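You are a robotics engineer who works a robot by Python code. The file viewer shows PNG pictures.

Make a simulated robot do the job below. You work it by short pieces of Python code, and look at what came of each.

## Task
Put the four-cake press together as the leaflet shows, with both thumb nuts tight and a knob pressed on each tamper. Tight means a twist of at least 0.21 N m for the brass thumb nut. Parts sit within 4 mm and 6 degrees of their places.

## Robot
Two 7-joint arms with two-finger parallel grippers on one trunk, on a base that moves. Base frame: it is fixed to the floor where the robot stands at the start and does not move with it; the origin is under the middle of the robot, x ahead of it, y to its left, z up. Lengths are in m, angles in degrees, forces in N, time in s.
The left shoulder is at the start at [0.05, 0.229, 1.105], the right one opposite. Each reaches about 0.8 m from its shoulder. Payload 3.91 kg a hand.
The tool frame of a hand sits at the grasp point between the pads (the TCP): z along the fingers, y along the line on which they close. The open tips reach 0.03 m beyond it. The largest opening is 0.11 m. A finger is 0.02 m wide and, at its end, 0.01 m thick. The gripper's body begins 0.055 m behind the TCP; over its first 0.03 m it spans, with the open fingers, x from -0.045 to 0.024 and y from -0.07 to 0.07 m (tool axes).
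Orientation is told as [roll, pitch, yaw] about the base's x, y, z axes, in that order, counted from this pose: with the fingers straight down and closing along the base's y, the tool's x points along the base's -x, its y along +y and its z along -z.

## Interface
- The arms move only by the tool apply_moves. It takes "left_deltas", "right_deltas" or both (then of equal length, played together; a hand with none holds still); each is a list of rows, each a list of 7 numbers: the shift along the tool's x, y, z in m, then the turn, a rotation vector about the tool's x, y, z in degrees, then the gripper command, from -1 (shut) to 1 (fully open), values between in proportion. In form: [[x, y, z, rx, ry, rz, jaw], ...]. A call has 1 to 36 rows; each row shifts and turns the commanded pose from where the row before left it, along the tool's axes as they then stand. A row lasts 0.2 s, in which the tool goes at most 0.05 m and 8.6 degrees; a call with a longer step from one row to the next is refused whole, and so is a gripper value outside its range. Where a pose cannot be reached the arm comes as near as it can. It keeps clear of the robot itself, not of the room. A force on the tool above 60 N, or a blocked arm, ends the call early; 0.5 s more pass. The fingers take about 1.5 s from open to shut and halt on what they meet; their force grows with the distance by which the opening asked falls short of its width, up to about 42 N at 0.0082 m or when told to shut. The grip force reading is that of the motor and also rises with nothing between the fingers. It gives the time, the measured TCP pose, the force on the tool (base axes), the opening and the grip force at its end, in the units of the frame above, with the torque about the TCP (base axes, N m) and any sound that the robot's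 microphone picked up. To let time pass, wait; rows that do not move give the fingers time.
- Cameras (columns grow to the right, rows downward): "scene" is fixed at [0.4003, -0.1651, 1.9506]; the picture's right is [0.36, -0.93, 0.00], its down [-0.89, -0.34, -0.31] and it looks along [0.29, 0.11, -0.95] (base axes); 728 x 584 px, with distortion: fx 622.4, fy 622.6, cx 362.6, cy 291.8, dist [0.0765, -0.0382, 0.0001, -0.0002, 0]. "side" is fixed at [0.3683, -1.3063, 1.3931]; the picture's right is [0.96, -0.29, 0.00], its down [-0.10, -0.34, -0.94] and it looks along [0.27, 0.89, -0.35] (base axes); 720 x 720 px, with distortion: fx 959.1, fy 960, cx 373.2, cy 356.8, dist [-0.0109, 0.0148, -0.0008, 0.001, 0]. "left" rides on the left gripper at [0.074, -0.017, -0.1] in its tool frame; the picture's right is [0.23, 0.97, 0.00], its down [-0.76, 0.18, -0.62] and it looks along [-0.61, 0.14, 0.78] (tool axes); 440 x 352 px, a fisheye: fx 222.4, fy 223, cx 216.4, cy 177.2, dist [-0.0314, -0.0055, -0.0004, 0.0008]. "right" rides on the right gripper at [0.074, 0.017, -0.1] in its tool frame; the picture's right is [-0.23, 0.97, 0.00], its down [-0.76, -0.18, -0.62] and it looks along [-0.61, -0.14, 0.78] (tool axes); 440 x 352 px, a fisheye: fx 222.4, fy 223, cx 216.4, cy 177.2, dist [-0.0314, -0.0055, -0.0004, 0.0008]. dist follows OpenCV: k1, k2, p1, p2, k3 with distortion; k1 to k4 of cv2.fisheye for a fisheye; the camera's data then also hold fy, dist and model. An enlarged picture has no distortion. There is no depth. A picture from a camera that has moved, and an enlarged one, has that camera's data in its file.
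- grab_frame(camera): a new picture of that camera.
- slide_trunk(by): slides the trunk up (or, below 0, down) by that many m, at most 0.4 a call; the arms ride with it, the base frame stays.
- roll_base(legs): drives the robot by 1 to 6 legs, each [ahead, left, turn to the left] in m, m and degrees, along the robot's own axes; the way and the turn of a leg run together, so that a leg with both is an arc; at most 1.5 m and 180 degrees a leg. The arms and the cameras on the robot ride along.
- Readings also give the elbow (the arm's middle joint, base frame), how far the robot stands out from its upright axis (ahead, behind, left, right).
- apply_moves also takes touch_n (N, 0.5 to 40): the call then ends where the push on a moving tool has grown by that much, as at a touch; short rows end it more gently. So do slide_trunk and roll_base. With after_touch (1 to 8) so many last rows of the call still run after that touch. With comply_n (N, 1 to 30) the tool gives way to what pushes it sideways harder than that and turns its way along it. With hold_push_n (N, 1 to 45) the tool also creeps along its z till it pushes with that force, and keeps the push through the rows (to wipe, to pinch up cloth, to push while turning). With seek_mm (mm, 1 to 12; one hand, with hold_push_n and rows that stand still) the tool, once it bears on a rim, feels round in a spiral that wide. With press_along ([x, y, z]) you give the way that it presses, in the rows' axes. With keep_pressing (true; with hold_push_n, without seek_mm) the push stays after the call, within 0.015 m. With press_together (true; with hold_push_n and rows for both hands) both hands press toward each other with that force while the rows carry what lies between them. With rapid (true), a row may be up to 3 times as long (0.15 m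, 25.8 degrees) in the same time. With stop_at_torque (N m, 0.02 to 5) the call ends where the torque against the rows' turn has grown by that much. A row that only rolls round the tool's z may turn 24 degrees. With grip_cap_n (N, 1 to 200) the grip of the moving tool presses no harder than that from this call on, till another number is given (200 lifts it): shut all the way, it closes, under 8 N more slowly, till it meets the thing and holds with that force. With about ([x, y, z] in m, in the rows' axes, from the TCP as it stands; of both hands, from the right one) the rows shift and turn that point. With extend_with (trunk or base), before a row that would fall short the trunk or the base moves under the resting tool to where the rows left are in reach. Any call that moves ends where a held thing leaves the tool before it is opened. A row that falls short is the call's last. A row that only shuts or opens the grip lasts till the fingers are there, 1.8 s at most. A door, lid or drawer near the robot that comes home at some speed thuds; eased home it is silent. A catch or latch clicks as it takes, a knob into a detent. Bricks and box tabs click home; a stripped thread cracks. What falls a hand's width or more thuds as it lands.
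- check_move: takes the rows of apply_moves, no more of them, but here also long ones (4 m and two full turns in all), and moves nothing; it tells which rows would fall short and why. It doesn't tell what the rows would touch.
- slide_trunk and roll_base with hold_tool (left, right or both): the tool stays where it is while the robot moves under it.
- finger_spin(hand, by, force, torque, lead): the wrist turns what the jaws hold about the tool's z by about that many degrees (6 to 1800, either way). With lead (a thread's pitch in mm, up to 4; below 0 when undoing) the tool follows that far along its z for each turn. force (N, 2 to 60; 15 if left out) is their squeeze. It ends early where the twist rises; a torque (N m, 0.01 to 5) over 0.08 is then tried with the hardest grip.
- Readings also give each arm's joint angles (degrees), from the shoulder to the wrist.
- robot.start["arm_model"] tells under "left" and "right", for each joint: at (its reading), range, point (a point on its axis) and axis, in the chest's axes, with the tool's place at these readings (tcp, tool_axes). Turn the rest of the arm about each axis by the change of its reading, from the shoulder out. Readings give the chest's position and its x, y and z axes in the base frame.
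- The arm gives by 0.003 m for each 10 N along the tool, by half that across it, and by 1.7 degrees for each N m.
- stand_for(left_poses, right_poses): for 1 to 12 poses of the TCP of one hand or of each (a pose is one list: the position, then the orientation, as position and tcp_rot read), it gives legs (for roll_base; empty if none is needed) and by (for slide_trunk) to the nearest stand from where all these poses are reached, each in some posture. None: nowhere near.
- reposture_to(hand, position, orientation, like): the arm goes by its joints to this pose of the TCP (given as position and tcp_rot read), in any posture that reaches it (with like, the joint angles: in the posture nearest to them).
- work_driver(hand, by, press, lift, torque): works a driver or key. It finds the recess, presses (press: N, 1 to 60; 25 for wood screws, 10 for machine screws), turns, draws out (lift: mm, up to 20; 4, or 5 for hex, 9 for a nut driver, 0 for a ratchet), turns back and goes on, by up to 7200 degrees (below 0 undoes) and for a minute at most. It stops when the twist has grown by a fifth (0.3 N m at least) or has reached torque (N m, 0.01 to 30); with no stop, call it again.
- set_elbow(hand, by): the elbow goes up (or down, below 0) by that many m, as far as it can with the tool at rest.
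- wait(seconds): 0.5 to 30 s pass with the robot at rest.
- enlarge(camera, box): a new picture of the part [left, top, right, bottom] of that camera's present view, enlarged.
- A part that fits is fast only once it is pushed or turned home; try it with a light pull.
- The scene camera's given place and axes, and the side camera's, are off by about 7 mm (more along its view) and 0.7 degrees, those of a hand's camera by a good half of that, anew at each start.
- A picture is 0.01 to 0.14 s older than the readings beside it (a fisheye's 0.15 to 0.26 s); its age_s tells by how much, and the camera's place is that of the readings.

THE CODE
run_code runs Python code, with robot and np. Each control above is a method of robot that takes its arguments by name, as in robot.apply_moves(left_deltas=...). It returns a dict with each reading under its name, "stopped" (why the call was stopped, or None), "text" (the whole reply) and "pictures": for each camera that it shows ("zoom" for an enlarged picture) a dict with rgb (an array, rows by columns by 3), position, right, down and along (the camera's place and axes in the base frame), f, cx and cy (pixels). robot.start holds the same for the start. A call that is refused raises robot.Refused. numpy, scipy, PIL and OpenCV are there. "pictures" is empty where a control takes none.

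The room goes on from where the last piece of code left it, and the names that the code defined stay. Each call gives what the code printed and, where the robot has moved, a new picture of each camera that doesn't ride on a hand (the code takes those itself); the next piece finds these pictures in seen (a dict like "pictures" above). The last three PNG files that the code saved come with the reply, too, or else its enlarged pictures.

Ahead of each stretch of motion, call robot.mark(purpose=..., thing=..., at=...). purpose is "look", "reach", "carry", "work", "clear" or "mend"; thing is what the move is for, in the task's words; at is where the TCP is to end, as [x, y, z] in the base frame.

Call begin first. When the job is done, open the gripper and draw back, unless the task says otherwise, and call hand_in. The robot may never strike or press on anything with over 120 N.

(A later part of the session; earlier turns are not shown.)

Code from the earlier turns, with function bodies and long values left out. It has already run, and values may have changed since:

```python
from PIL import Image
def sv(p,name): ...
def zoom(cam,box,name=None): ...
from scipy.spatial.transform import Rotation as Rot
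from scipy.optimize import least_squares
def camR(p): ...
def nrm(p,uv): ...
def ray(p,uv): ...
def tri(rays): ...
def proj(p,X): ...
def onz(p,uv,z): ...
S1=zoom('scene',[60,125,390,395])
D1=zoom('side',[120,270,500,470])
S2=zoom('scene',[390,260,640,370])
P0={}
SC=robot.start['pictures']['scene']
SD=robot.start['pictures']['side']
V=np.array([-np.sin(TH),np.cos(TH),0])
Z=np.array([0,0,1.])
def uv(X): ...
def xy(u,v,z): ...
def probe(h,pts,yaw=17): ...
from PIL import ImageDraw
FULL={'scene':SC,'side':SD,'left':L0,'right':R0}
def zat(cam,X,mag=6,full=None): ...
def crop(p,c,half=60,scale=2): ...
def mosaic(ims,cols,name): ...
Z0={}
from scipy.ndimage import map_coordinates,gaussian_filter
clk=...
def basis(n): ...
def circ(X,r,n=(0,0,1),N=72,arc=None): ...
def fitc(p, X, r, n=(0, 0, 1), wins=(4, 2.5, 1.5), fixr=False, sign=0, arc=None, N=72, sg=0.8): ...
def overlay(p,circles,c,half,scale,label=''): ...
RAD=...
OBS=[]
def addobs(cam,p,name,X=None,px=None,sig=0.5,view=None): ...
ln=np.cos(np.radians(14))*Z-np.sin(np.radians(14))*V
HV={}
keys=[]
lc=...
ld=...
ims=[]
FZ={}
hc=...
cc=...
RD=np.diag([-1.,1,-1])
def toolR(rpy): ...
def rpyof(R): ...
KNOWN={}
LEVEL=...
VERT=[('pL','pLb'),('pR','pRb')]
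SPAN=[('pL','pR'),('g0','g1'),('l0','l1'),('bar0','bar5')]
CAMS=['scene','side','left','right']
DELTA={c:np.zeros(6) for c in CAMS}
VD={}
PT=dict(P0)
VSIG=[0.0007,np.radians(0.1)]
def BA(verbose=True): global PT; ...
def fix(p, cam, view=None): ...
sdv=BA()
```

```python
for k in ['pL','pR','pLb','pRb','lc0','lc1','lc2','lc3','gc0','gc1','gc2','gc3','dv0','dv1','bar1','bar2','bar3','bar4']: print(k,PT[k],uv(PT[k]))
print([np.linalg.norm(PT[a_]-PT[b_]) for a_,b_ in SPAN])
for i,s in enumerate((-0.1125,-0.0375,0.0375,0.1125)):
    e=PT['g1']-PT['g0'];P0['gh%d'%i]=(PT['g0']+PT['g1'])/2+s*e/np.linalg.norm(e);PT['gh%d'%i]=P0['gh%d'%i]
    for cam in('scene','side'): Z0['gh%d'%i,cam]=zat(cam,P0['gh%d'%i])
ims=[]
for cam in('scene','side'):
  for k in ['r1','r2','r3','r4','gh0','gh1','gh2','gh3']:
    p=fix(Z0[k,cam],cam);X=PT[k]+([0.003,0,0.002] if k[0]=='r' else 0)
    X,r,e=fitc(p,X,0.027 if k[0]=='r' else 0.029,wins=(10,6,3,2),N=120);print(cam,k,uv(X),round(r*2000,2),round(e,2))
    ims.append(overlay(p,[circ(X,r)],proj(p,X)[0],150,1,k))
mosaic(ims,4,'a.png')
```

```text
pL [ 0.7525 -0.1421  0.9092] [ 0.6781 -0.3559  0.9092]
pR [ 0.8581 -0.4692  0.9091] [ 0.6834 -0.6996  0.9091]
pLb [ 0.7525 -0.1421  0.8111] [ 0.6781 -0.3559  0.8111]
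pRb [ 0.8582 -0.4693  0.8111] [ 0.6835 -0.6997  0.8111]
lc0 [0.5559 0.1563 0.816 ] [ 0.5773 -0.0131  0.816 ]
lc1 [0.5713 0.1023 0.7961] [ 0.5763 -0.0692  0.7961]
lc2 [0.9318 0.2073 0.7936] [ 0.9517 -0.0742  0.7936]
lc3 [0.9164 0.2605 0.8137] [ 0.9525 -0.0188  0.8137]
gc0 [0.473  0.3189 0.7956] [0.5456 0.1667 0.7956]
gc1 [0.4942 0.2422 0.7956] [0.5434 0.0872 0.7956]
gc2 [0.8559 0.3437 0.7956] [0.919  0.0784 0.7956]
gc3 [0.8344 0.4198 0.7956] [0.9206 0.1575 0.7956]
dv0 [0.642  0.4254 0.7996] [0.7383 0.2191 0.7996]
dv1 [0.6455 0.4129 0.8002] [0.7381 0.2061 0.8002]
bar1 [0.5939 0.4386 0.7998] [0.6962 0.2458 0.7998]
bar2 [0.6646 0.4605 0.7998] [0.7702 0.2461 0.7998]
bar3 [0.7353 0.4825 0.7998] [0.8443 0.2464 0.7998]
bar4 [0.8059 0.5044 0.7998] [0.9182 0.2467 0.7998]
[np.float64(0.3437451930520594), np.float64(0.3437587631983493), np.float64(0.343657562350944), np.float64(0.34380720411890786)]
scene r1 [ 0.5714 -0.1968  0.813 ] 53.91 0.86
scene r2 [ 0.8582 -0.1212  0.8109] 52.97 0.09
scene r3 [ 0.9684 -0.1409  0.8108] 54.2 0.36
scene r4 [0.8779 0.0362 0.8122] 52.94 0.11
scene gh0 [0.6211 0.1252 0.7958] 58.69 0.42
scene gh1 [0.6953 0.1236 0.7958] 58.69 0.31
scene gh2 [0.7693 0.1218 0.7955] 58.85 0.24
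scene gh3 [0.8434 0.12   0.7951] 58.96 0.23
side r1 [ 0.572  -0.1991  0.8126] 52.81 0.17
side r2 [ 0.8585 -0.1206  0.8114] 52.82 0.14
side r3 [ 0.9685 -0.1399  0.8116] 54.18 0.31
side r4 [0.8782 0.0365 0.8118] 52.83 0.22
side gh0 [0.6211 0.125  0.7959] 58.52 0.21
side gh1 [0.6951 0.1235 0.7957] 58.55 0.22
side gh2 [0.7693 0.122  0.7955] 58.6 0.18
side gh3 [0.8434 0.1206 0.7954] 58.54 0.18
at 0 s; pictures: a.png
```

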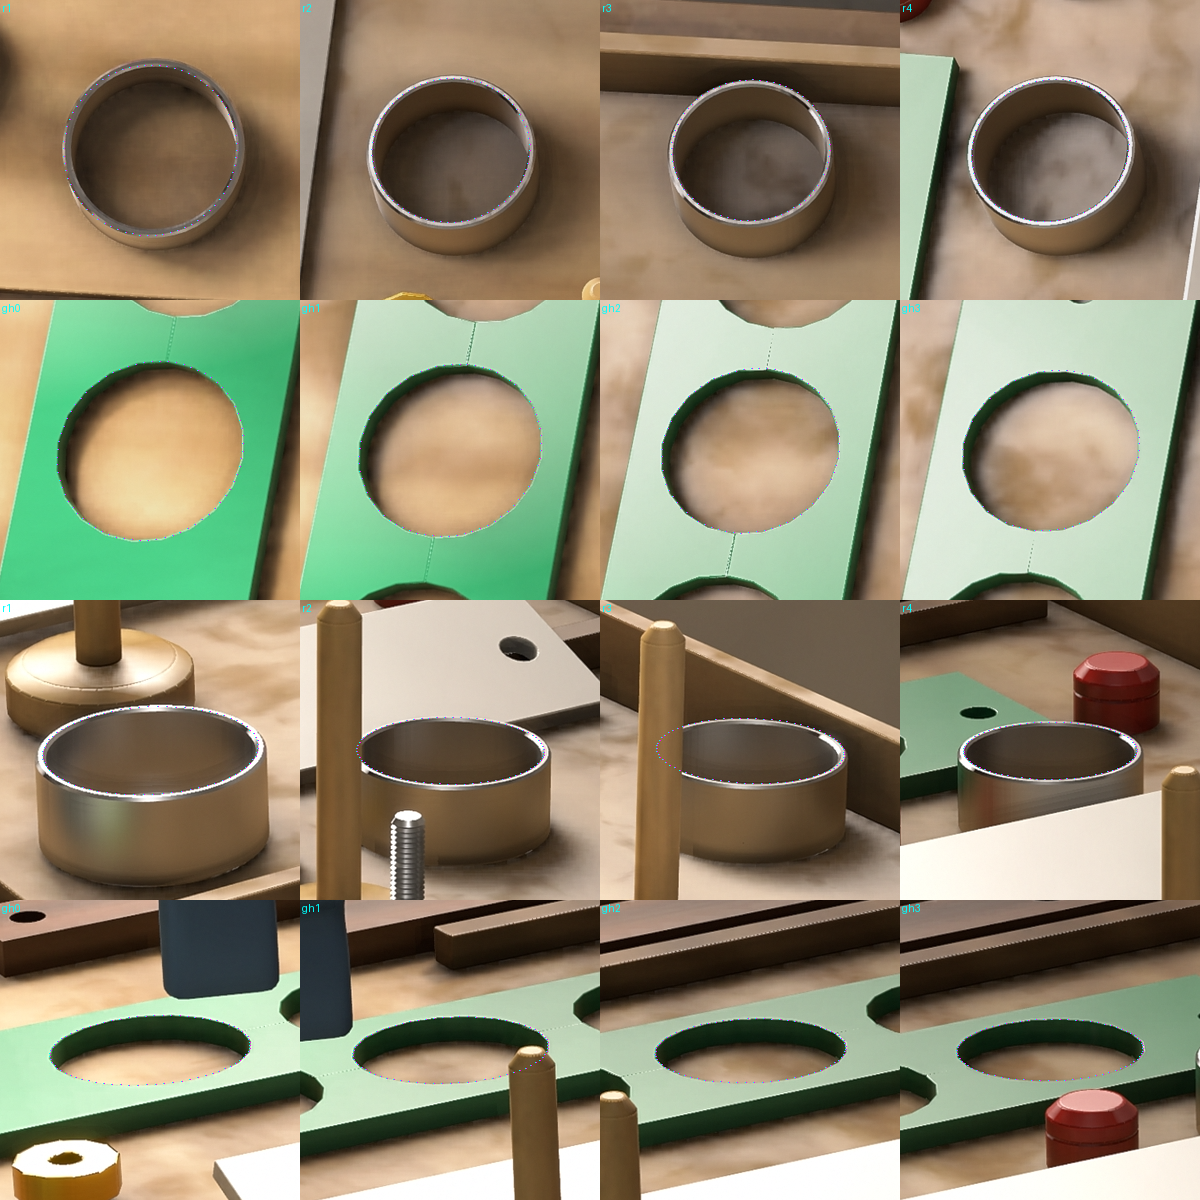

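```python
PT['r1']=xy(0.5722,-0.1992,0.8118);PT['r2']=xy(0.8585,-0.1208,0.8118);PT['r3']=xy(0.9685,-0.1403,0.8118);PT['r4']=xy(0.8782,0.0364,0.8118)
SCf=fix(SC,'scene');SDf=fix(SD,'side');S1f=fix(S1,'scene');D1f=fix(D1,'side')
for nm,a_,b_ in(('leaf TL',(437,111),(552,247)),('leaf BL',(416,252),(466,431)),('leaf BR',(629,273),(684,563))):
    X,e=tri([ray(SCf,a_),ray(SDf,b_)]);print(nm,uv(X),e)
print('tray far-left top',uv(tri([ray(S1f,(109,36)),ray(D1f,(420,206))])[0]),'near right top',uv(tri([ray(S1f,(651,563)),ray(D1f,(277,500))])[0]))
for q in[(443,76),(455,76),(110,50),(14,500),(680,72)]: print(q,uv(onz(S1f,q,0.80)))
print('sill',uv(tri([ray(SCf,(113,14)),ray(SDf,(446,258))])[0]),'wall foot',uv(onz(SCf,(132,570),0)),uv(onz(SCf,(205,60),0)))
print('window frame',uv(tri([ray(SCf,(40,14)),ray(SDf,(401,246))])[0]))
AM=robot.start['arm_model']
def fk(h,q,allp=False):
    m=AM[h];R=np.eye(3);t=np.zeros(3);pts=[];axs=[]
    for i in range(7):
        a_=np.array(m['axis'][i]);a_=a_/np.linalg.norm(a_);p=np.array(m['point'][i]);pts.append(R@p+t);axs.append(R@a_)
        Ri=Rot.from_rotvec(a_*np.radians(q[i]-m['at'][i])).as_matrix();t=t+R@(p-Ri@p);R=R@Ri
    T=np.array(m['tool_axes']).T;u_,s_,vt=np.linalg.svd(T);T=u_@vt
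    return (R@m['tcp']+t,R@T,np.array(pts),np.array(axs)) if allp else (R@m['tcp']+t,R@T)
print(fk('left',[0,0,0,0,0,0,0],True))
r=robot.check_move(left_deltas=[[-0.1,0,0.1,0,0,0,1],[-0.3,0,0.1,0,0,0,1]]);print(r)
r=robot.check_move(left_deltas=[[-0.1,0,0.1,0,0,0,1],[0,0.2,0.1,0,0,0,1]]);print(r)
```

```text
leaf TL [ 0.9602 -0.3598  1.0461] [np.float64(4.841705267341326e-05), np.float64(4.84170526727955e-05)]
leaf BL [ 0.8122 -0.3536  0.784 ] [np.float64(0.0016796454704360035), np.float64(0.001679645470436107)]
leaf BR [ 0.7922 -0.7722  0.7859] [np.float64(0.0013687456645798003), np.float64(0.0013687456645800928)]
tray far-left top [1.0028 0.2946 0.813 ] near right top [ 0.5299 -0.2578  0.801 ]
(443, 76) [ 0.9878 -0.0282  0.8   ]
(455, 76) [ 0.9885 -0.0397  0.8   ]
(110, 50) [0.9955 0.2971 0.8   ]
(14, 500) [0.5507 0.2971 0.8   ]
(680, 72) [ 1.0067 -0.2561  0.8   ]
sill [1.303  0.3249 0.8277] wall foot [0.1107 0.36   0.    ] [1.836 0.397 0.   ]
window frame [1.2885 0.4792 0.8265]
(array([ 0.0502,  0.229 , -0.8   ]), array([[-1.    ,  0.0001, -0.0001],
       [ 0.0001,  1.    , -0.    ],
       [ 0.0001, -0.    , -1.    ]]), array([[ 0.05  ,  0.1646,  0.    ],
       [ 0.05  ,  0.229 ,  0.    ],
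       [ 0.05  ,  0.229 , -0.093 ],
       [ 0.07  ,  0.229 , -0.31  ],
       [ 0.0501,  0.2291, -0.406 ],
       [ 0.0501,  0.229 , -0.61  ],
       [ 0.0501,  0.229 , -0.665 ]]), array([[ 0.    , -1.    ,  0.    ],
       [ 1.    ,  0.    ,  0.    ],
       [-0.    , -0.    ,  1.    ],
       [-0.0001, -1.    , -0.    ],
       [ 0.    , -0.0001,  1.    ],
       [-0.0001, -1.    , -0.    ],
       [ 0.0001,  0.    ,  1.    ]]))
{'stopped': None, 'text': 'left hand would fall short: row 2 (row 2: the arm is stretched; short by 0.153 m and 0.0 degrees; no clear posture reaches the last pose from here; it does with the base 0.2 m ahead and 0.0 to the left; with extend_with the robot looks for a place from which the rows are in reach)', 'left hand would fall short': 'row 2 (row 2: the arm is stretched; short by 0.153 m and 0.0 degrees; no clear posture reaches the last pose from here; it does with the base 0.2 m ahead and 0.0 to the left; with extend_with the robot looks for a place from which the rows are in reach)', 'pictures': {}}
{'stopped': None, 'text': 'every row is in reach', 'every row is in reach': '', 'pictures': {}}
at 0 s; pictures: scene, side
```

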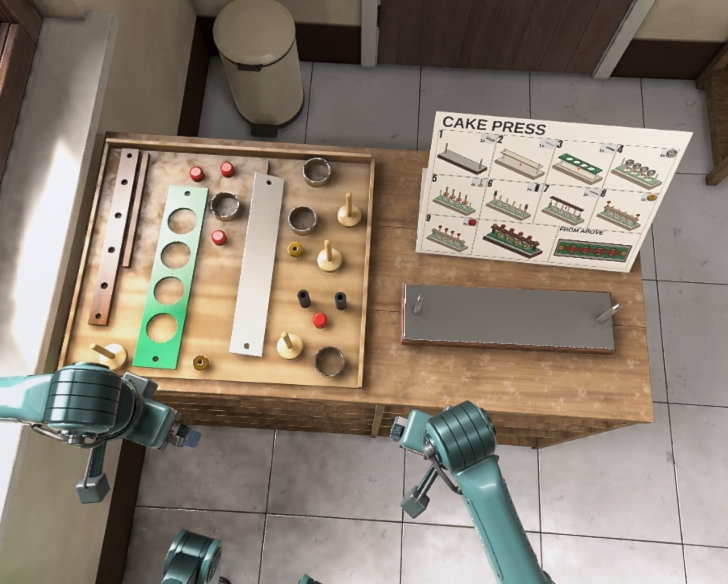

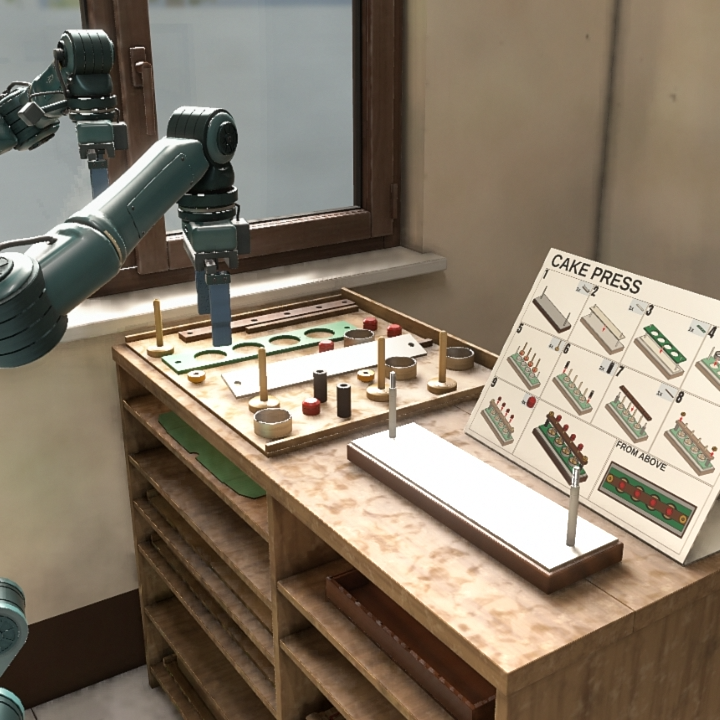

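```python
def Rz(d): return Rot.from_euler('z',d,degrees=True).as_matrix()
def Rx(d): return Rot.from_euler('x',d,degrees=True).as_matrix()
def Ry(d): return Rot.from_euler('y',d,degrees=True).as_matrix()
RT=Rz(17)
def TR(yaw,roll_u=0,pitch_v=0): return RT@Rx(roll_u)@Ry(pitch_v)@Rz(yaw)@RD   # tool axes from table-frame angles
LIM=np.array(AM['left']['range'])
def ikall(p,R,sw=np.arange(-60,91,5)):
    # left arm, chest frame; swivel 0 = elbow out to the left, 90 = up
    S=np.array([0.05,0.229,0]);W=p-0.19*R[:,2];d=W-S;D=np.linalg.norm(d);a1=np.hypot(.31,.02);a2=np.hypot(.3,.02)
    if D>a1+a2-0.002: return []
    g=np.arccos((D*D-a1*a1-a2*a2)/(2*a1*a2));q4=np.degrees(g+np.arctan(.02/.31)+np.arctan(.02/.3))
    w0=np.array([0.02,0,-.31])+Ry(-q4)@[-0.02,0,-.3];e0=np.array([0.02,0,-.31])
    n=d/D;l=np.cross(Z,n);l/=np.linalg.norm(l);up=np.cross(n,l);n0=w0/np.linalg.norm(w0);m0=e0-(e0@n0)*n0;m0/=np.linalg.norm(m0);out=[]
    for s in sw:
        m=np.cos(np.radians(s))*l+np.sin(np.radians(s))*up
        R3=np.c_[n,m,np.cross(n,m)]@np.c_[n0,m0,np.cross(n0,m0)].T
        a_,b_,c_=Rot.from_matrix(R3).as_euler('YXZ',degrees=True)
        Rw=(R3@Ry(-q4)).T@R@RD;e,f,g_=Rot.from_matrix(Rw).as_euler('ZYZ',degrees=True)
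        wr=lambda x:(x+180)%360-180
        for sh in((-a_,b_,c_),(wr(-a_+180),wr(180-b_),wr(c_+180))):
            for w in((wr(e+180),f,wr(g_+180)),):
                q=np.array([*sh,q4,*w]);out.append((s,q,min((q-LIM[:,0]).min(),(LIM[:,1]-q).min()),S+R3@e0))
    return out
p,R=fk('left',AM['left']['at']);print([ (s,np.round(q),round(m)) for s,q,m,e in ikall(p,R,[0,5,10,15])])
def local(st,X,R):
    Rb=Rz(17+st[2]);c=xy(st[0],st[1],st[3] if len(st)>3 else 1.1047);return Rb.T@(X-c),Rb.T@R
CEN=(PT['pL']+PT['pR'])/2;AX=(PT['pL']-PT['pR']);AX[2]=0;AX/=np.linalg.norm(AX)
HOLE=[CEN+AX*s*0.07405 for s in(1.5,0.5,-0.5,-1.5)]
def rep(st,items):
    for nm,X,R in items:
        p,Rl=local(st,X,R);o=[x for x in ikall(p,Rl) if x[2]>0]
        D=np.linalg.norm(p-0.19*Rl[:,2]-[0.05,0.229,0])
        if not o: print('  ',nm,'D %.3f'%D,'NO');continue
        b_=max(o,key=lambda x:x[2]);print('  ',nm,'D %.3f'%D,'sw',min(x[0] for x in o),max(x[0] for x in o),'best',b_[0],np.round(b_[1]),round(b_[2]))
def at(X,z): return np.array([X[0],X[1],z])
items=[('liner',xy(.765,-.05,.823),TR(180,12)),('green',xy(.732,.123,.819),TR(180)),('cen hi',at(CEN,.97),TR(90)),('cen',at(CEN,.845),TR(90)),
('r1',at(PT['r1'],.828),TR(110)),('r2',at(PT['r2'],.828),TR(150)),('r3',at(PT['r3'],.828),TR(180)),('r4',at(PT['r4'],.828),TR(180)),('H0',at(HOLE[0],.855),TR(90)),('H3',at(HOLE[3],.855),TR(90)),
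('t1',at(PT['t1'],.89),TR(180)),('t2',at(PT['t2'],.89),TR(120)),('t2hi',at(PT['t2'],1.0),TR(120)),('H0hi',at(HOLE[0],1.03),TR(90)),('pR',at(PT['pR'],.97),TR(90)),('bar',xy(.715,.246,.82),TR(180)),('k3',at(PT['k3'],.823),TR(180)),('k1',at(PT['k1'],.823),TR(120))]
for st in[(0.2,-0.36,-35),(0.2,-0.30,-60)]:
    print(st,'shoulder',np.array(st[:2])+Rz(st[2])[:2,:2]@[.05,.229]);rep(st,items)
```

```text
[(0, array([ 114.,   35.,  -80.,  101.,  -65.,  108., -108.]), 7), (0, array([ -66.,  145.,  100.,  101.,  -65.,  108., -108.]), 0), (5, array([ 119.,   36.,  -86.,  101.,  -62.,  105., -110.]), 10), (5, array([ -61.,  144.,   94.,  101.,  -62.,  105., -110.]), 3), (10, array([ 123.,   36.,  -92.,  101.,  -60.,  102., -112.]), 13), (10, array([ -57.,  144.,   88.,  101.,  -60.,  102., -112.]), 3), (15, array([ 128.,   36.,  -98.,  101.,  -57.,   98., -114.]), 17), (15, array([ -52.,  144.,   82.,  101.,  -57.,   98., -114.]), 3)]
(0.2, -0.36, -35) shoulder [ 0.3723 -0.2011]
   liner D 0.419 sw -40 90 best 25 [ 28. 101. -55. 101. -95.  70.  41.] 43
   green D 0.494 sw -60 90 best 40 [ 49. 112. -90.  80. -65.  56.  -5.] 35
   cen hi D 0.453 sw -25 55 best 20 [ 112.   31. -111.   92.  -71.   81.    1.] 34
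   cen D 0.455 sw -45 50 best 10 [  91.   32. -104.   91.  -90.   77.    4.] 38
   r1 D 0.218 NO
   r2 D 0.500 sw -60 90 best 10 [ 78.  82. -92.  78. -89.  76.   1.] 39
   r3 D 0.606 sw -60 55 best -50 [  65.   46.  -23.   23. -140.   91.    2.] 21
   r4 D 0.566 sw -60 90 best 15 [ 73.  85. -90.  52. -80.  75.   1.] 40
   H0 D 0.380 sw -35 45 best 5 [ 88.  54. -98. 111. -95.  81.   2.] 33
   H3 D 0.540 sw -60 60 best 10 [  90.   11. -102.   63.  -85.   79.   -3.] 34
   t1 D 0.447 sw -35 90 best 90 [  11.  134. -105.   94.    0.   39.  -65.] 13
   t2 D 0.241 sw -25 90 best -25 [ -49.   49.   61.  141. -104.  112.  -11.] 3
   t2hi D 0.255 sw -20 40 best -10 [ 92. 120. -70. 138. -74. 105.  -4.] 6
   H0hi D 0.392 sw -15 45 best 15 [ 126.   50. -114.  108.  -67.   88.   -3.] 27
   pR D 0.590 sw -60 60 best 0 [ 95.  -4. -88.  38. -88.  95. -13.] 19
   bar D 0.571 sw -60 90 best 75 [ 15. 104. -90.  49. -18.  56. -45.] 43
   k3 D 0.658 NO
   k1 D 0.296 sw -35 80 best -20 [ -34.   59.   30.  130. -115.  100.   -5.] 14
(0.2, -0.3, -60) shoulder [ 0.4233 -0.2288]
   liner D 0.381 sw -35 90 best 60 [ 29. 127. -91. 110. -79.  40.  41.] 20
   green D 0.478 sw -55 90 best 90 [  29.  125. -124.   85.    0.   35.  -49.] 22
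   cen hi D 0.398 sw -25 50 best 10 [ 117.   61. -114.  106.  -78.   87.   12.] 28
   cen D 0.401 sw -40 55 best 10 [  93.   61. -107.  106.  -92.   76.   14.] 38
   r1 D 0.175 NO
   r2 D 0.457 sw -50 90 best 35 [ 52. 115. -89.  91. -73.  57.   1.] 32
   r3 D 0.559 sw -60 90 best 35 [ 11.  97. -46.  55. -62.  66.  16.] 49
   r4 D 0.534 sw -60 90 best 90 [  1. 113. -91.  66.   0.  47. -30.] 34
   H0 D 0.323 sw -35 65 best -10 [  18.   75.  -23.  124. -104.   94.    8.] 20
   H3 D 0.489 sw -50 45 best 15 [  95.   41. -110.   81.  -83.   75.    9.] 37
   t1 D 0.454 sw -35 90 best -35 [ -64.    7.  111.   91. -118.  112.  -32.] 2
   t2 D 0.207 NO
   t2hi D 0.223 NO
   H0hi D 0.338 sw -15 55 best 10 [-11. 109.  24. 120. -68.  91.   6.] 24
   pR D 0.541 sw -35 50 best 20 [ 107.   28. -113.   63.  -70.   85.    1.] 30
   bar D 0.565 sw -60 75 best -55 [ -51.   38.  113.   52. -145.  102.  -43.] 13
   k3 D 0.628 NO
   k1 D 0.253 sw -35 85 best -30 [ -51.   24.   61.  139. -121.  109.  -13.] 5
at 0 s; pictures: none, as the robot has not moved
```

```python
import ast,time
def sf(**kw):
    r=robot.stand_for(**kw);L=r['legs']
    if isinstance(L,str): L=ast.literal_eval(L)
    return L,r['by']
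t0=time.time()
for psi in(-2,-17,-32,-47):
  for (x,y) in[(0.3,-0.3),(0.3,-0.225),(0.3,-0.15),(0.375,-0.3),(0.375,-0.225)]:
    Rb=Rz(psi+17);c=np.array([x,y,0]);ps={}
    for h,s in(('left',1),('right',-1)):
        ps[h+'_poses']=[list(map(float,c+Rb@[0.05+0.585*np.cos(np.radians(t)),s*0.229+0.585*np.sin(np.radians(t)),0.915]))+[0,0,psi+17+s*60+t] for t in (s*25,-s*5)]
    L,by=sf(**ps)
    print(psi,'u',round(uv(c)[0],3),'->',L,by, None if not L else round(uv([L[0][0],L[0][1],0])[0],3))
print(time.time()-t0)
```

```text
-2 u 0.199 -> None None None
-2 u 0.221 -> None None None
-2 u 0.243 -> None None None
-2 u 0.271 -> None None None
-2 u 0.293 -> None None None
-17 u 0.199 -> None None None
-17 u 0.221 -> None None None
-17 u 0.243 -> None None None
-17 u 0.271 -> None None None
-17 u 0.293 -> None None None
-32 u 0.199 -> None None None
-32 u 0.221 -> None None None
-32 u 0.243 -> None None None
-32 u 0.271 -> None None None
-32 u 0.293 -> None None None
-47 u 0.199 -> [[0.975, -0.9, 0.0]] 0.0 0.669
-47 u 0.221 -> [[1.125, -0.825, 0.0], [0.0, 0.0, -15.0]] 0.1 0.835
-47 u 0.243 -> None None None
-47 u 0.271 -> [[1.05, -0.9, 0.0]] 0.0 0.741
-47 u 0.293 -> [[1.125, -0.825, 0.0], [0.0, 0.0, -15.0]] 0.0 0.835
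2.559713840484619
at 0 s; pictures: scene, side
```

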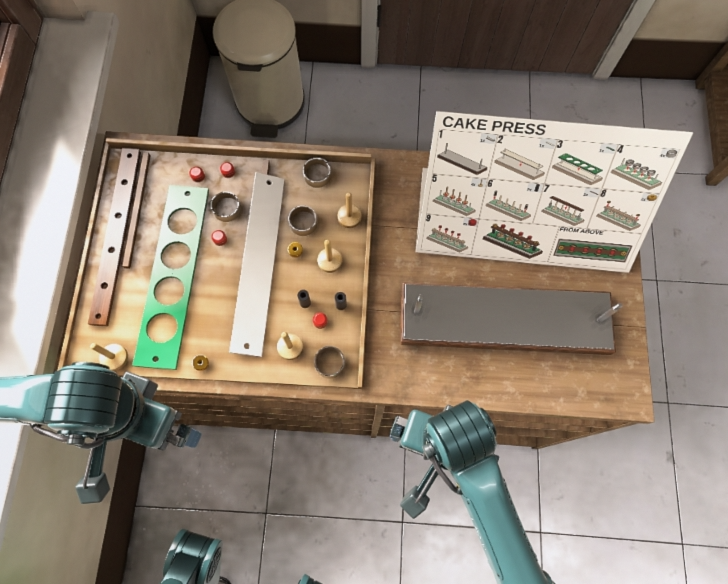

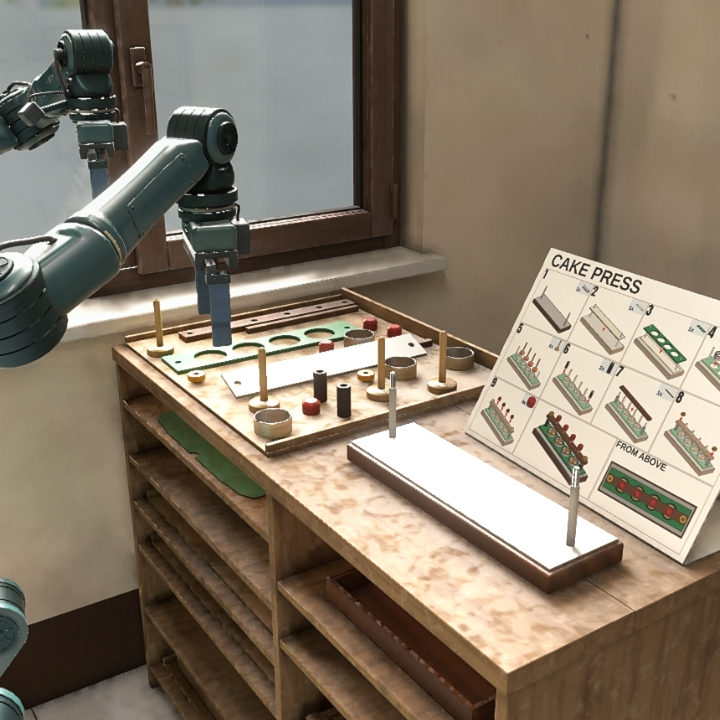

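```python
for psi in(-2,-32,-47):
  for uu in np.arange(0.74,0.96,0.03):
    Rb=Rz(psi);o=Rb@[0,0.229,0]
    ps={'left_poses':[list(map(float,xy(uu+0.4*o[0],-0.3+o[1],0.915)))+[0,0,17+120]]}
    if psi==-2: ps['right_poses']=[list(map(float,xy(uu,-0.3-o[1],0.915)))+[0,0,17-120]]
    else: ps['right_poses']=[list(map(float,xy(*(np.array([0.2,-0.3,0.95])+Rb@[0.4,-0.45,0]))))+[0,0,17+psi-120]]
    L,by=sf(**ps)
    print(psi,round(uu,2),'->',L,by, None if not L else uv([L[0][0],L[0][1],0])[:2])
```

```text
-2 0.74 -> [[0.225, -0.075, 0.0], [0.0, 0.0, 15.0]] 0.0 [ 0.1932 -0.1375]
-2 0.77 -> [[0.225, -0.075, 0.0], [0.0, 0.0, 15.0]] 0.0 [ 0.1932 -0.1375]
-2 0.8 -> None None None
-2 0.83 -> None None None
-2 0.86 -> None None None
-2 0.89 -> None None None
-2 0.92 -> None None None
-2 0.95 -> None None None
-32 0.74 -> [[0.225, -0.225, 0.0], [0.0, 0.0, -15.0]] 0.0 [ 0.1494 -0.281 ]
-32 0.77 -> [[0.225, -0.15, 0.0], [0.0, 0.0, -15.0]] 0.0 [ 0.1713 -0.2092]
-32 0.8 -> [[0.225, -0.225, 0.0], [0.0, 0.0, -30.0]] 0.0 [ 0.1494 -0.281 ]
-32 0.83 -> [[0.225, -0.225, 0.0], [0.0, 0.0, -30.0]] 0.0 [ 0.1494 -0.281 ]
-32 0.86 -> [[0.225, -0.225, 0.0], [0.0, 0.0, -30.0]] 0.0 [ 0.1494 -0.281 ]
-32 0.89 -> [[0.225, -0.15, 0.0], [0.0, 0.0, -30.0]] 0.0 [ 0.1713 -0.2092]
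-32 0.92 -> None None None
-32 0.95 -> None None None
-47 0.74 -> [[0.225, -0.15, 0.0], [0.0, 0.0, -15.0]] 0.0 [ 0.1713 -0.2092]
-47 0.77 -> [[0.225, -0.225, 0.0], [0.0, 0.0, -30.0]] 0.0 [ 0.1494 -0.281 ]
-47 0.8 -> [[0.225, -0.15, 0.0], [0.0, 0.0, -30.0]] 0.0 [ 0.1713 -0.2092]
-47 0.83 -> [[0.225, -0.15, 0.0], [0.0, 0.0, -30.0]] 0.0 [ 0.1713 -0.2092]
-47 0.86 -> [[0.225, -0.15, 0.0], [0.0, 0.0, -30.0]] 0.0 [ 0.1713 -0.2092]
-47 0.89 -> [[0.225, -0.075, 0.0], [0.0, 0.0, -30.0]] 0.0 [ 0.1932 -0.1375]
-47 0.92 -> None None None
-47 0.95 -> None None None
at 0 s; pictures: scene, side
```

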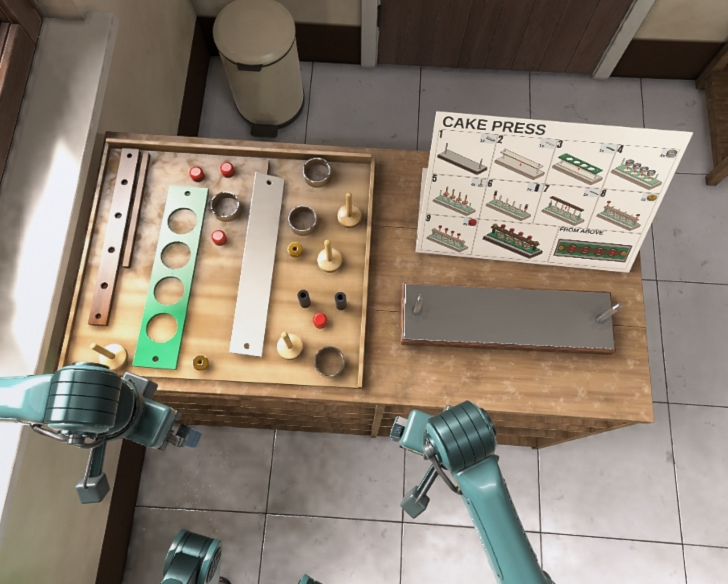

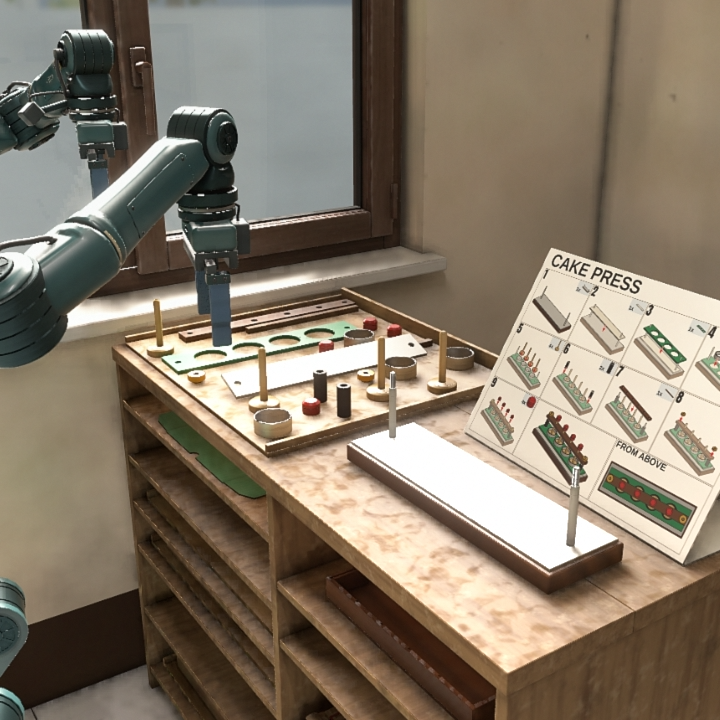

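```python
from scipy.spatial.transform import Slerp
ST=dict(robot.start);CMD={};JAW={'left':1.,'right':1.};LOG=[]
def meas(h='left',s=None):
    s=s or ST;return np.array(s[h+'_position'],float),toolR(s[h+'_tcp_rot'])
for h in('left','right'): CMD[h]=meas(h)
def jw(w): return float(np.clip(2*w/0.11-1,-1,1))
def ang(R): return np.degrees(np.linalg.norm(Rot.from_matrix(R).as_rotvec()))
def dense(start,wps,blend=0.04):
    # wps: (p,R,jaw); corners are rounded
    P=[np.array(start[0])]+[np.array(w[0],float) for w in wps];Rs=[start[1]]+[w[1] for w in wps];J=[start[2]]+[w[2] for w in wps]
    L=[max(np.linalg.norm(P[i+1]-P[i]),ang(Rs[i].T@Rs[i+1])/8.6*0.05,1e-4) for i in range(len(wps))];S=np.r_[0,np.cumsum(L)]
    sl=Slerp(S,Rot.from_matrix(Rs))
    def lin(s): s=min(max(s,0),S[-1]);return np.array([np.interp(s,S,[p[k] for p in P]) for k in range(3)]),sl(s),np.interp(s,S,J)
    def f(s):
        for i in range(1,len(S)-1):
            b=min(blend if np.isscalar(blend) else blend[i-1],L[i-1]/2,L[i]/2)
            if abs(s-S[i])<b:
                t=(s-S[i]+b)/(2*b);A,B,C=lin(S[i]-b),lin(S[i]),lin(S[i]+b)
                p=(1-t)**2*A[0]+2*t*(1-t)*B[0]+t*t*C[0]
                rv=(1-t)**2*(B[1].inv()*A[1]).as_rotvec()+t*t*(B[1].inv()*C[1]).as_rotvec()
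                return p,(B[1]*Rot.from_rotvec(rv)).as_matrix(),lin(s)[2]
        p,R,j=lin(s);return p,R.as_matrix(),j
    return f,S[-1]
def torows(start,poses):
    p,R=start[:2];rows=[]
    for p2,R2,j in poses:
        rows.append([*map(float,R.T@(p2-p)),*map(float,np.degrees(Rot.from_matrix(R.T@R2).as_rotvec())),float(np.clip(j,-1,1))]);p,R=p2,R2
    return rows
def plan(start,wps,step=0.046,blend=0.04,n=None,ease=(2,2)):
    f,T=dense(start,wps,blend)
    def prof(n):
        k=np.arange(n)+0.5;w=np.minimum(np.minimum((k+0.5)/(ease[0]+1),(n-k+0.5)/(ease[1]+1)),1);return w/w.sum()
    if n is None:
        n=1
        while prof(n).max()*T>step: n+=1
    s=np.cumsum(prof(n))*T;s[-1]=T
    return [f(x) for x in s]
def cur(h='left'): return (*CMD[h],JAW[h])
def show(h='left'):
    p,R=meas(h);c=CMD[h]
    print('t',ST['t'],'stop:',ST['stopped'],'| uvz',uv(p),'err mm',np.round(RT.T@(p-c[0])*1e3,1),'deg',np.round(RT.T@np.degrees(Rot.from_matrix(R@c[1].T).as_rotvec()),2),'F',np.round(RT.T@ST[h+'_wrist_force'],1),'T',np.round(RT.T@ST[h+'_ft_torque'],2),'w',ST[h+'_grip_width'],ST[h+'_grasp_force'],'q',ST[h+'_joint angles'],'elb',np.round(uv(ST[h+'_elbow']),2))
    ex={k:v for k,v in ST.items() if k not in robot.start and k not in ('left_position',)}
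    if ex: print('   ',ex)
def upd(r):
    global ST
    ST=r;LOG.append({k:v for k,v in r.items() if k!='pictures'})
def run(poses,h='left',other=None,check=True,**kw):
    rows=torows(CMD[h],poses);args={h+'_deltas':rows}
    if other: args['right_deltas']=torows(CMD['right'],other)
    if check:
        t=robot.check_move(**args)['text']
        if 'every row is in reach' not in t: raise RuntimeError(t)
    r=robot.apply_moves(**args,**kw);upd(r);JAW[h]=rows[-1][6]
    if r['stopped'] or kw.get('hold_push_n') or kw.get('comply_n'): CMD[h]=meas(h)
    else: CMD[h]=poses[-1][:2]
    if other: CMD['right']=other[-1][:2]
    show(h);return r
def go(wps,step=0.046,blend=0.04,ease=(2,2),n=None,**kw): return run(plan(cur(),wps,step,blend,n,ease),**kw)
def mark(purpose,thing,X): robot.mark(purpose=purpose,thing=thing,at=[round(float(x),4) for x in X])
def stand():
    A=np.array(ST['chest axes']);c=uv(ST['chest position']);return c[0],c[1],np.degrees(np.arctan2(A[0][1],A[0][0]))-17,c[2]
def virt(st,X,R):
    # where a pose would be for the present stand if the robot stood at st
    p,Rl=local(st,X,R);s=stand();Rb=Rz(17+s[2]);return xy(s[0],s[1],s[3])+Rb@p,Rb@Rl
def chk(wps,st=None,h='left'):
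    ps=[(*(virt(st,X,R) if st else (X,R)),1) for X,R in wps]
    return robot.check_move(**{h+'_deltas':torows(CMD[h],ps)})['text']
A=(0.173,-0.406,-25)
seq=[(xy(.72,-.2,1.03),TR(130)),(xy(.765,-.07,.95),TR(180,12)),(xy(.765,-.05,.823),TR(180,12)),(xy(.765,-.05,.98),TR(180,12)),(xy(.68,-.3,.98),TR(90)),(at(CEN,.96),TR(90)),(at(CEN,.845),TR(90)),(at(CEN,.97),TR(90)),(xy(.732,.123,.95),TR(180)),(xy(.732,.123,.819),TR(180)),(xy(.732,.123,.97),TR(180)),(xy(.68,-.3,.98),TR(90)),(at(CEN,.96),TR(90))]
print(chk(seq,A))
seq=[(at(CEN,.96),TR(90)),(at(PT['r1'],.97),TR(110)),(at(PT['r1'],.828),TR(110)),(at(PT['r1'],.96),TR(110)),(at(HOLE[3],.96),TR(90)),(at(HOLE[3],.85),TR(90)),(at(HOLE[3],.96),TR(90)),(at(PT['r2'],.96),TR(150)),(at(PT['r2'],.828),TR(150))]
print(chk(seq,A))
print(chk([(np.array([0.28,-0.38,0.70]),RD)],h='right'))
```

```text
every row is in reach
every row is in reach
every row is in reach
at 0 s; pictures: scene, side
```

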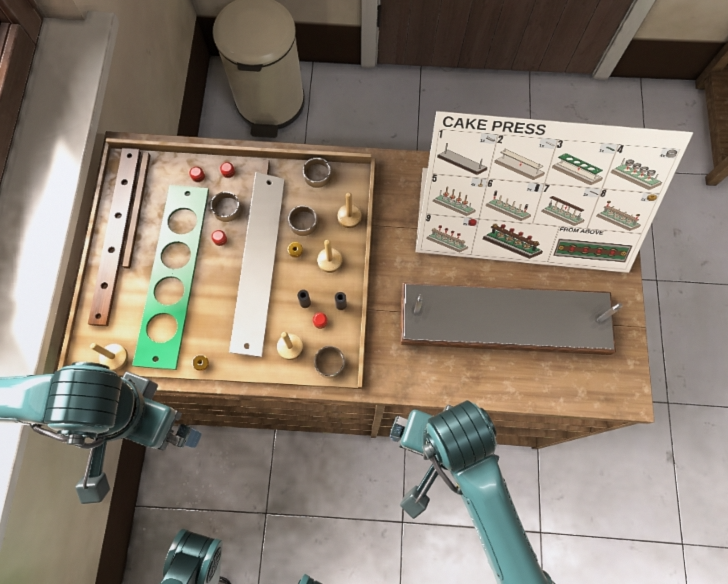

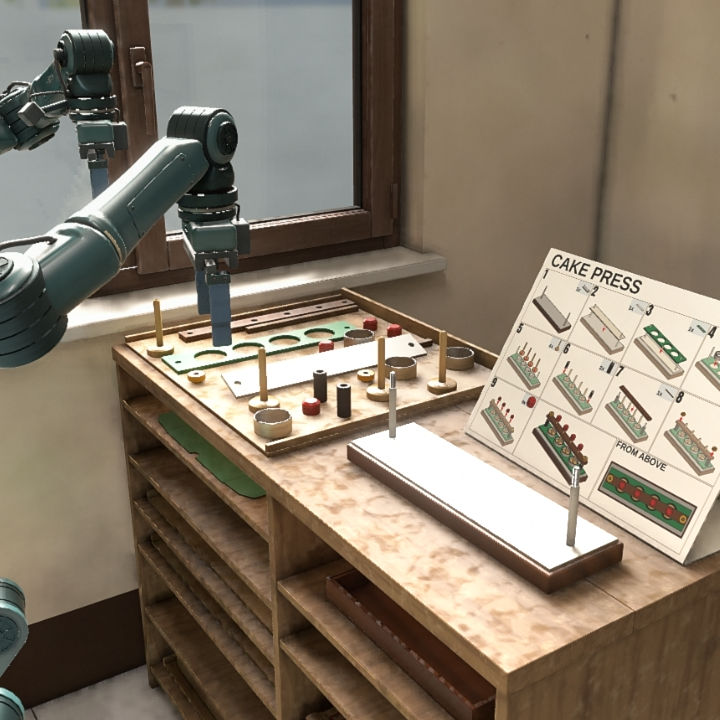

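```python
def ruler(p,X,z0,z1,label,half=(130,230),scale=1.5,step=0.005):
    c=proj(p,at(X,(z0+z1)/2))[0];o=np.round(c-half).astype(int)
    im=Image.fromarray(p['rgb']).crop((o[0],o[1],o[0]+2*half[0],o[1]+2*half[1])).resize((int(2*half[0]*scale),int(2*half[1]*scale)),Image.BICUBIC);D=ImageDraw.Draw(im)
    rt=np.array(p['right'])
    for z in np.arange(z0,z1+1e-6,step):
        q=(proj(p,[at(X,z)-rt*0.03,at(X,z)+rt*0.03])-o+0.5)*scale-0.5
        for s in np.arange(-0.03,0.0301,0.005):
            w=(proj(p,at(X,z)+rt*s)[0]-o+0.5)*scale-0.5;D.ellipse([w[0]-1,w[1]-1,w[0]+1,w[1]+1],fill='cyan' if abs(s)>1e-6 else 'red')
        D.text((2,q[0][1]-5),'%d'%round(z*1000),fill='yellow')
    D.text((60,2),label,fill='cyan');return im
ims=[]
for k,z0,z1 in(('pR',0.87,0.915),('t4',0.785,0.815),('n1',0.785,0.81),('k1',0.785,0.815),('r1',0.785,0.815),('s2',0.785,0.84)):
    p=fix(zat('side',at(PT[k],(z0+z1)/2)),'side');ims.append(ruler(p,PT[k],z0,z1,k,half=(170,140),scale=1.5))
    if k=='pR':
        zs=np.arange(0.886,0.909,0.00005);d=p['position']-PT[k];d[2]=0;d/=np.linalg.norm(d)
        q=proj(p,[at(PT[k]+d*0.0037,z) for z in zs]);pr=map_coordinates(p['rgb'].astype(float).mean(2),[q[:,1],q[:,0]],order=1)[100:380];pr=pr-gaussian_filter(pr,30)
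        ps=np.arange(0.0008,0.002,0.00001);print('pitch',ps[np.argmax([abs((pr*np.exp(2j*np.pi*zs[100:380]/x)).sum()) for x in ps])])
mosaic(ims,3,'a.png')
S2f=fix(S2,'scene');BASE0={c:zat(c,at(CEN,0.82),mag=2.3) for c in('scene','side')}
```

```text
pitch 0.0012500000000000011
at 0 s; pictures: a.png
```

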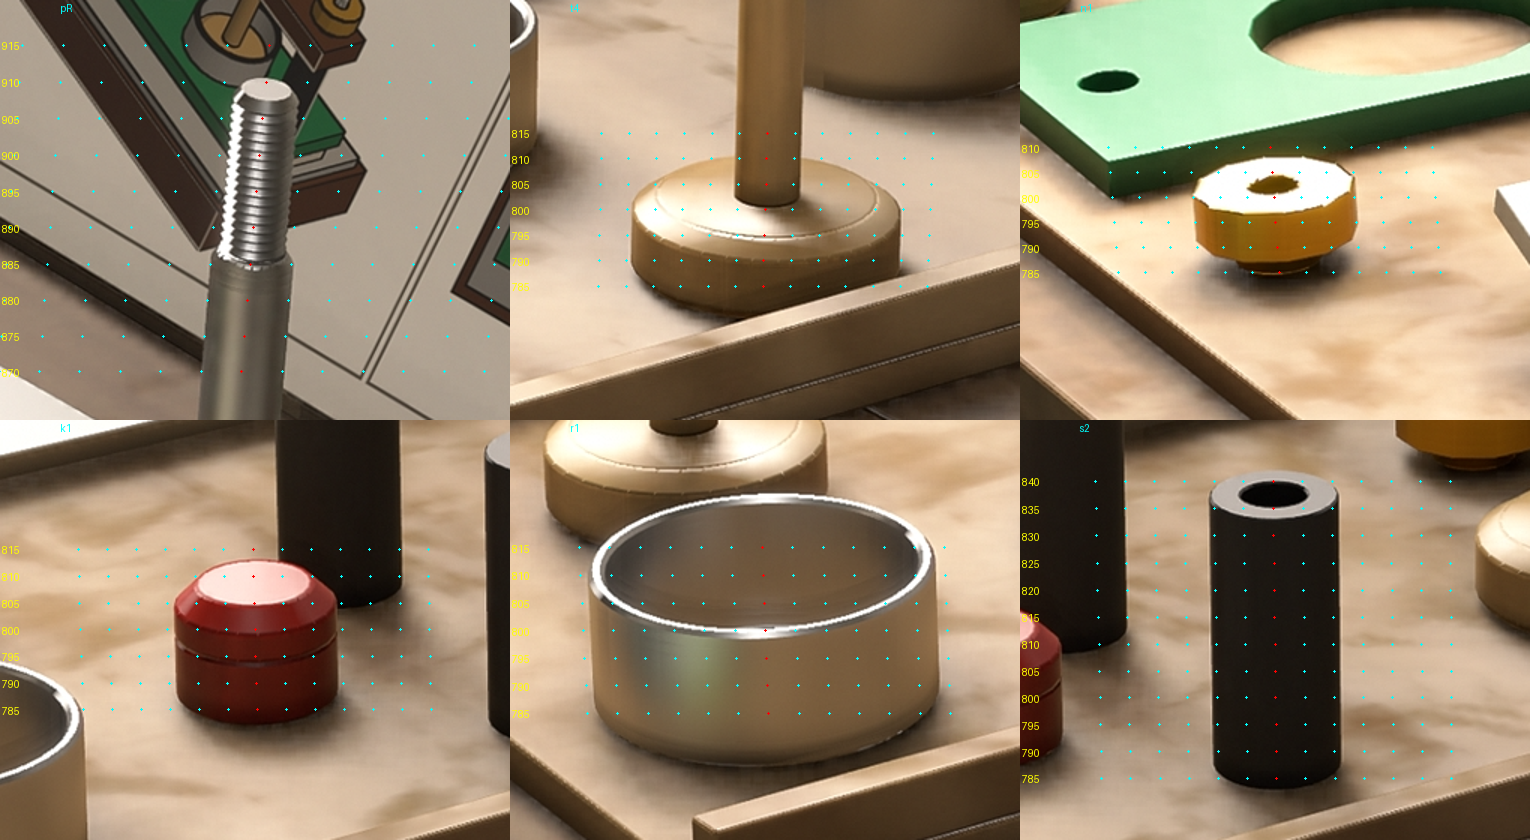

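```python
def drive(st,purpose,thing):
    s=stand();th=np.radians(st[2]-s[2]);d=Rz(-s[2])[:2,:2]@(np.array(st[:2])-s[:2])
    Vm=np.eye(2) if abs(th)<1e-6 else np.array([[np.sin(th),-(1-np.cos(th))],[1-np.cos(th),np.sin(th)]])/th
    d=np.linalg.solve(Vm,d)
    pl,_=local(s,*meas());mark(purpose,thing,xy(st[0],st[1],s[3])+Rz(17+st[2])@pl)
    r=robot.roll_base(legs=[[float(d[0]),float(d[1]),float(np.degrees(th))]]);upd(r)
    for h in('left','right'): CMD[h]=meas(h)
    print(stand(),r['robot x, y, heading']);show();return r
r=drive(A,'reach','liner plate')
print(r['text'])
```

```text
(np.float64(0.17146907975432368), np.float64(-0.41120020025311926), np.float64(-25.835901254597754), np.float64(1.1052)) [0.2835, -0.344, -8.9]
t 3.5 stop: None | uvz [ 0.5841 -0.4667  1.1289] err mm [0. 0. 0.] deg [0. 0. 0.] F [0.2 0.2 0.7] T [ 0.02 -0.01  0.  ] w 0.11 0.0 q [111.1, 35.0, -76.3, 101.3, -66.6, 110.8, -107.2] elb [ 0.61 -0.19  1.21]
t: 3.5
left_position: [0.695, -0.2755, 1.1289]
left_tcp_rot: [0.0, 0.0, -8.8]
left_wrist_force: [0.1, 0.2, 0.7]
left_ft_torque: [0.02, 0.0, 0.0]
left_grip_width: 0.11
left_grasp_force: 0.0
left_joint angles: [111.1, 35.0, -76.3, 101.3, -66.6, 110.8, -107.2]
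left_elbow: [0.6365, -0.0019, 1.2055]
right_position: [0.7409, -0.6578, 1.0598]
right_tcp_rot: [0.0, -0.1, -9.0]
right_wrist_force: [-1.1, 0.7, 0.3]
right_ft_torque: [-0.01, 0.0, -0.01]
right_grip_width: 0.1101
right_grasp_force: 0.0
right_joint angles: [93.9, 41.6, -68.9, 86.0, -88.6, 113.8, -134.7]
right_elbow: [0.5073, -0.8034, 1.1289]
trunk travel left (down, up): [-0.325, 0.178]
robot x, y, heading: [0.2835, -0.344, -8.9]
stands out: [0.548, 0.295, 0.456, 0.492]
chest position: [0.2842, -0.3431, 1.1052]
chest axes: [[0.9881, -0.1536, 0.0], [0.1536, 0.9881, -0.0003], [0.0, 0.0003, 1.0]]
at 4 s; pictures: scene, side
```

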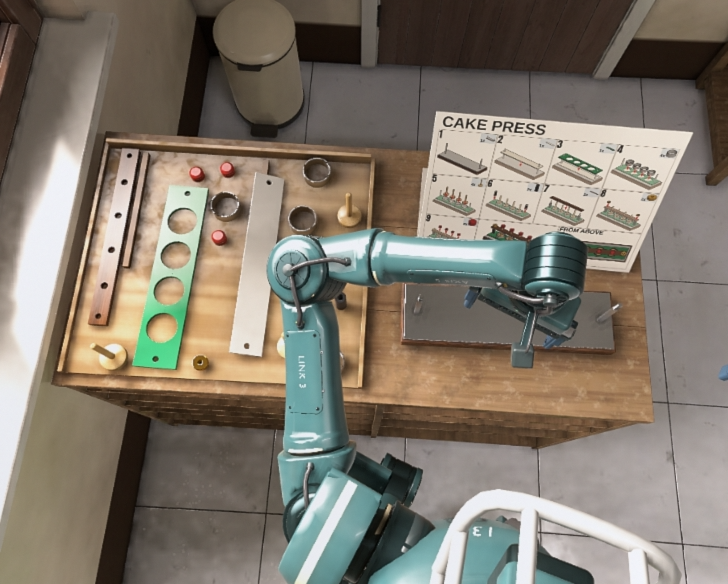

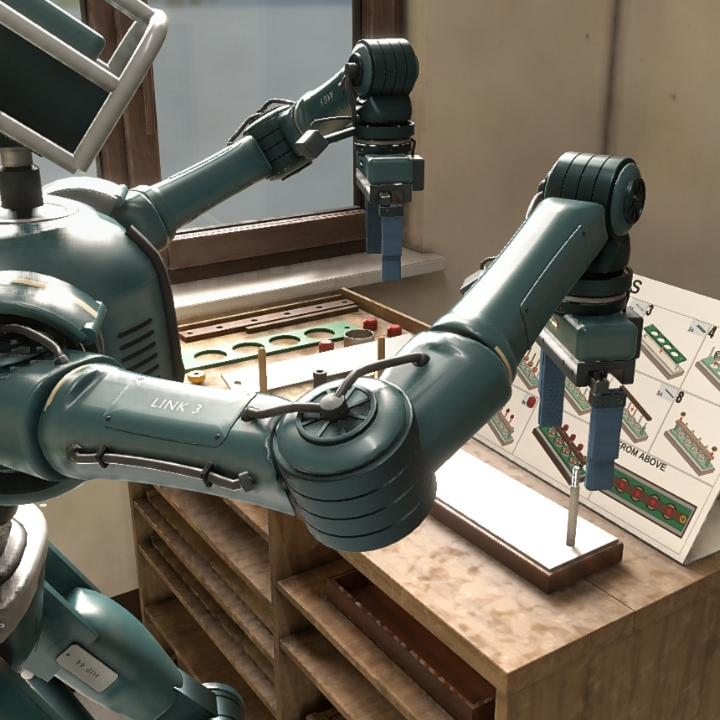

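```python
def grab(cam='left'):
    p=robot.grab_frame(camera=cam)['pictures'][cam];FULL[cam]=p;return p
def big(p,s=2): return Image.fromarray(p['rgb']).resize((p['rgb'].shape[1]*s,p['rgb'].shape[0]*s),Image.BICUBIC)
def zf(cam,X,mag=6,view=None): return fix(zat(cam,X,mag,full=fix(FULL[cam],cam,view)),cam,view)
def camtool(p,h='left'):
    X,R=meas(h);return R.T@(p['position']-X),np.degrees(Rot.from_matrix(R.T@camR(p)).as_rotvec())
pl=grab('left');pr=grab('right');print(camtool(pl),camtool(pr,'right'))
mosaic([big(pl),big(pr)],2,'a.png')
ims=[];TMP={}
for cam,k in(('left','pL'),('left','pR'),('left','pLb'),('left','pRb'),('left','s1'),('left','s2'),('left','k1'),('left','t2'),('left','l0'),('left','n1'),('left','g0'),('right','pR'),('right','pRb'),('right','pL'),('right','pLb')):
    p=zf(cam,PT[k]);TMP[cam,k]=p;ims.append(overlay(p,[circ(PT[k],RAD[k],N=24)],proj(p,PT[k])[0],55,2,cam+k))
mosaic(ims,6,'b.png')
```

```text
(array([ 0.073 , -0.0165, -0.0994]), array([-32.5694, -25.6633,  73.7646])) (array([ 0.073 ,  0.0164, -0.0987]), array([-27.3738, -34.4583,  98.6963]))
at 4 s; pictures: a.png, b.png
```

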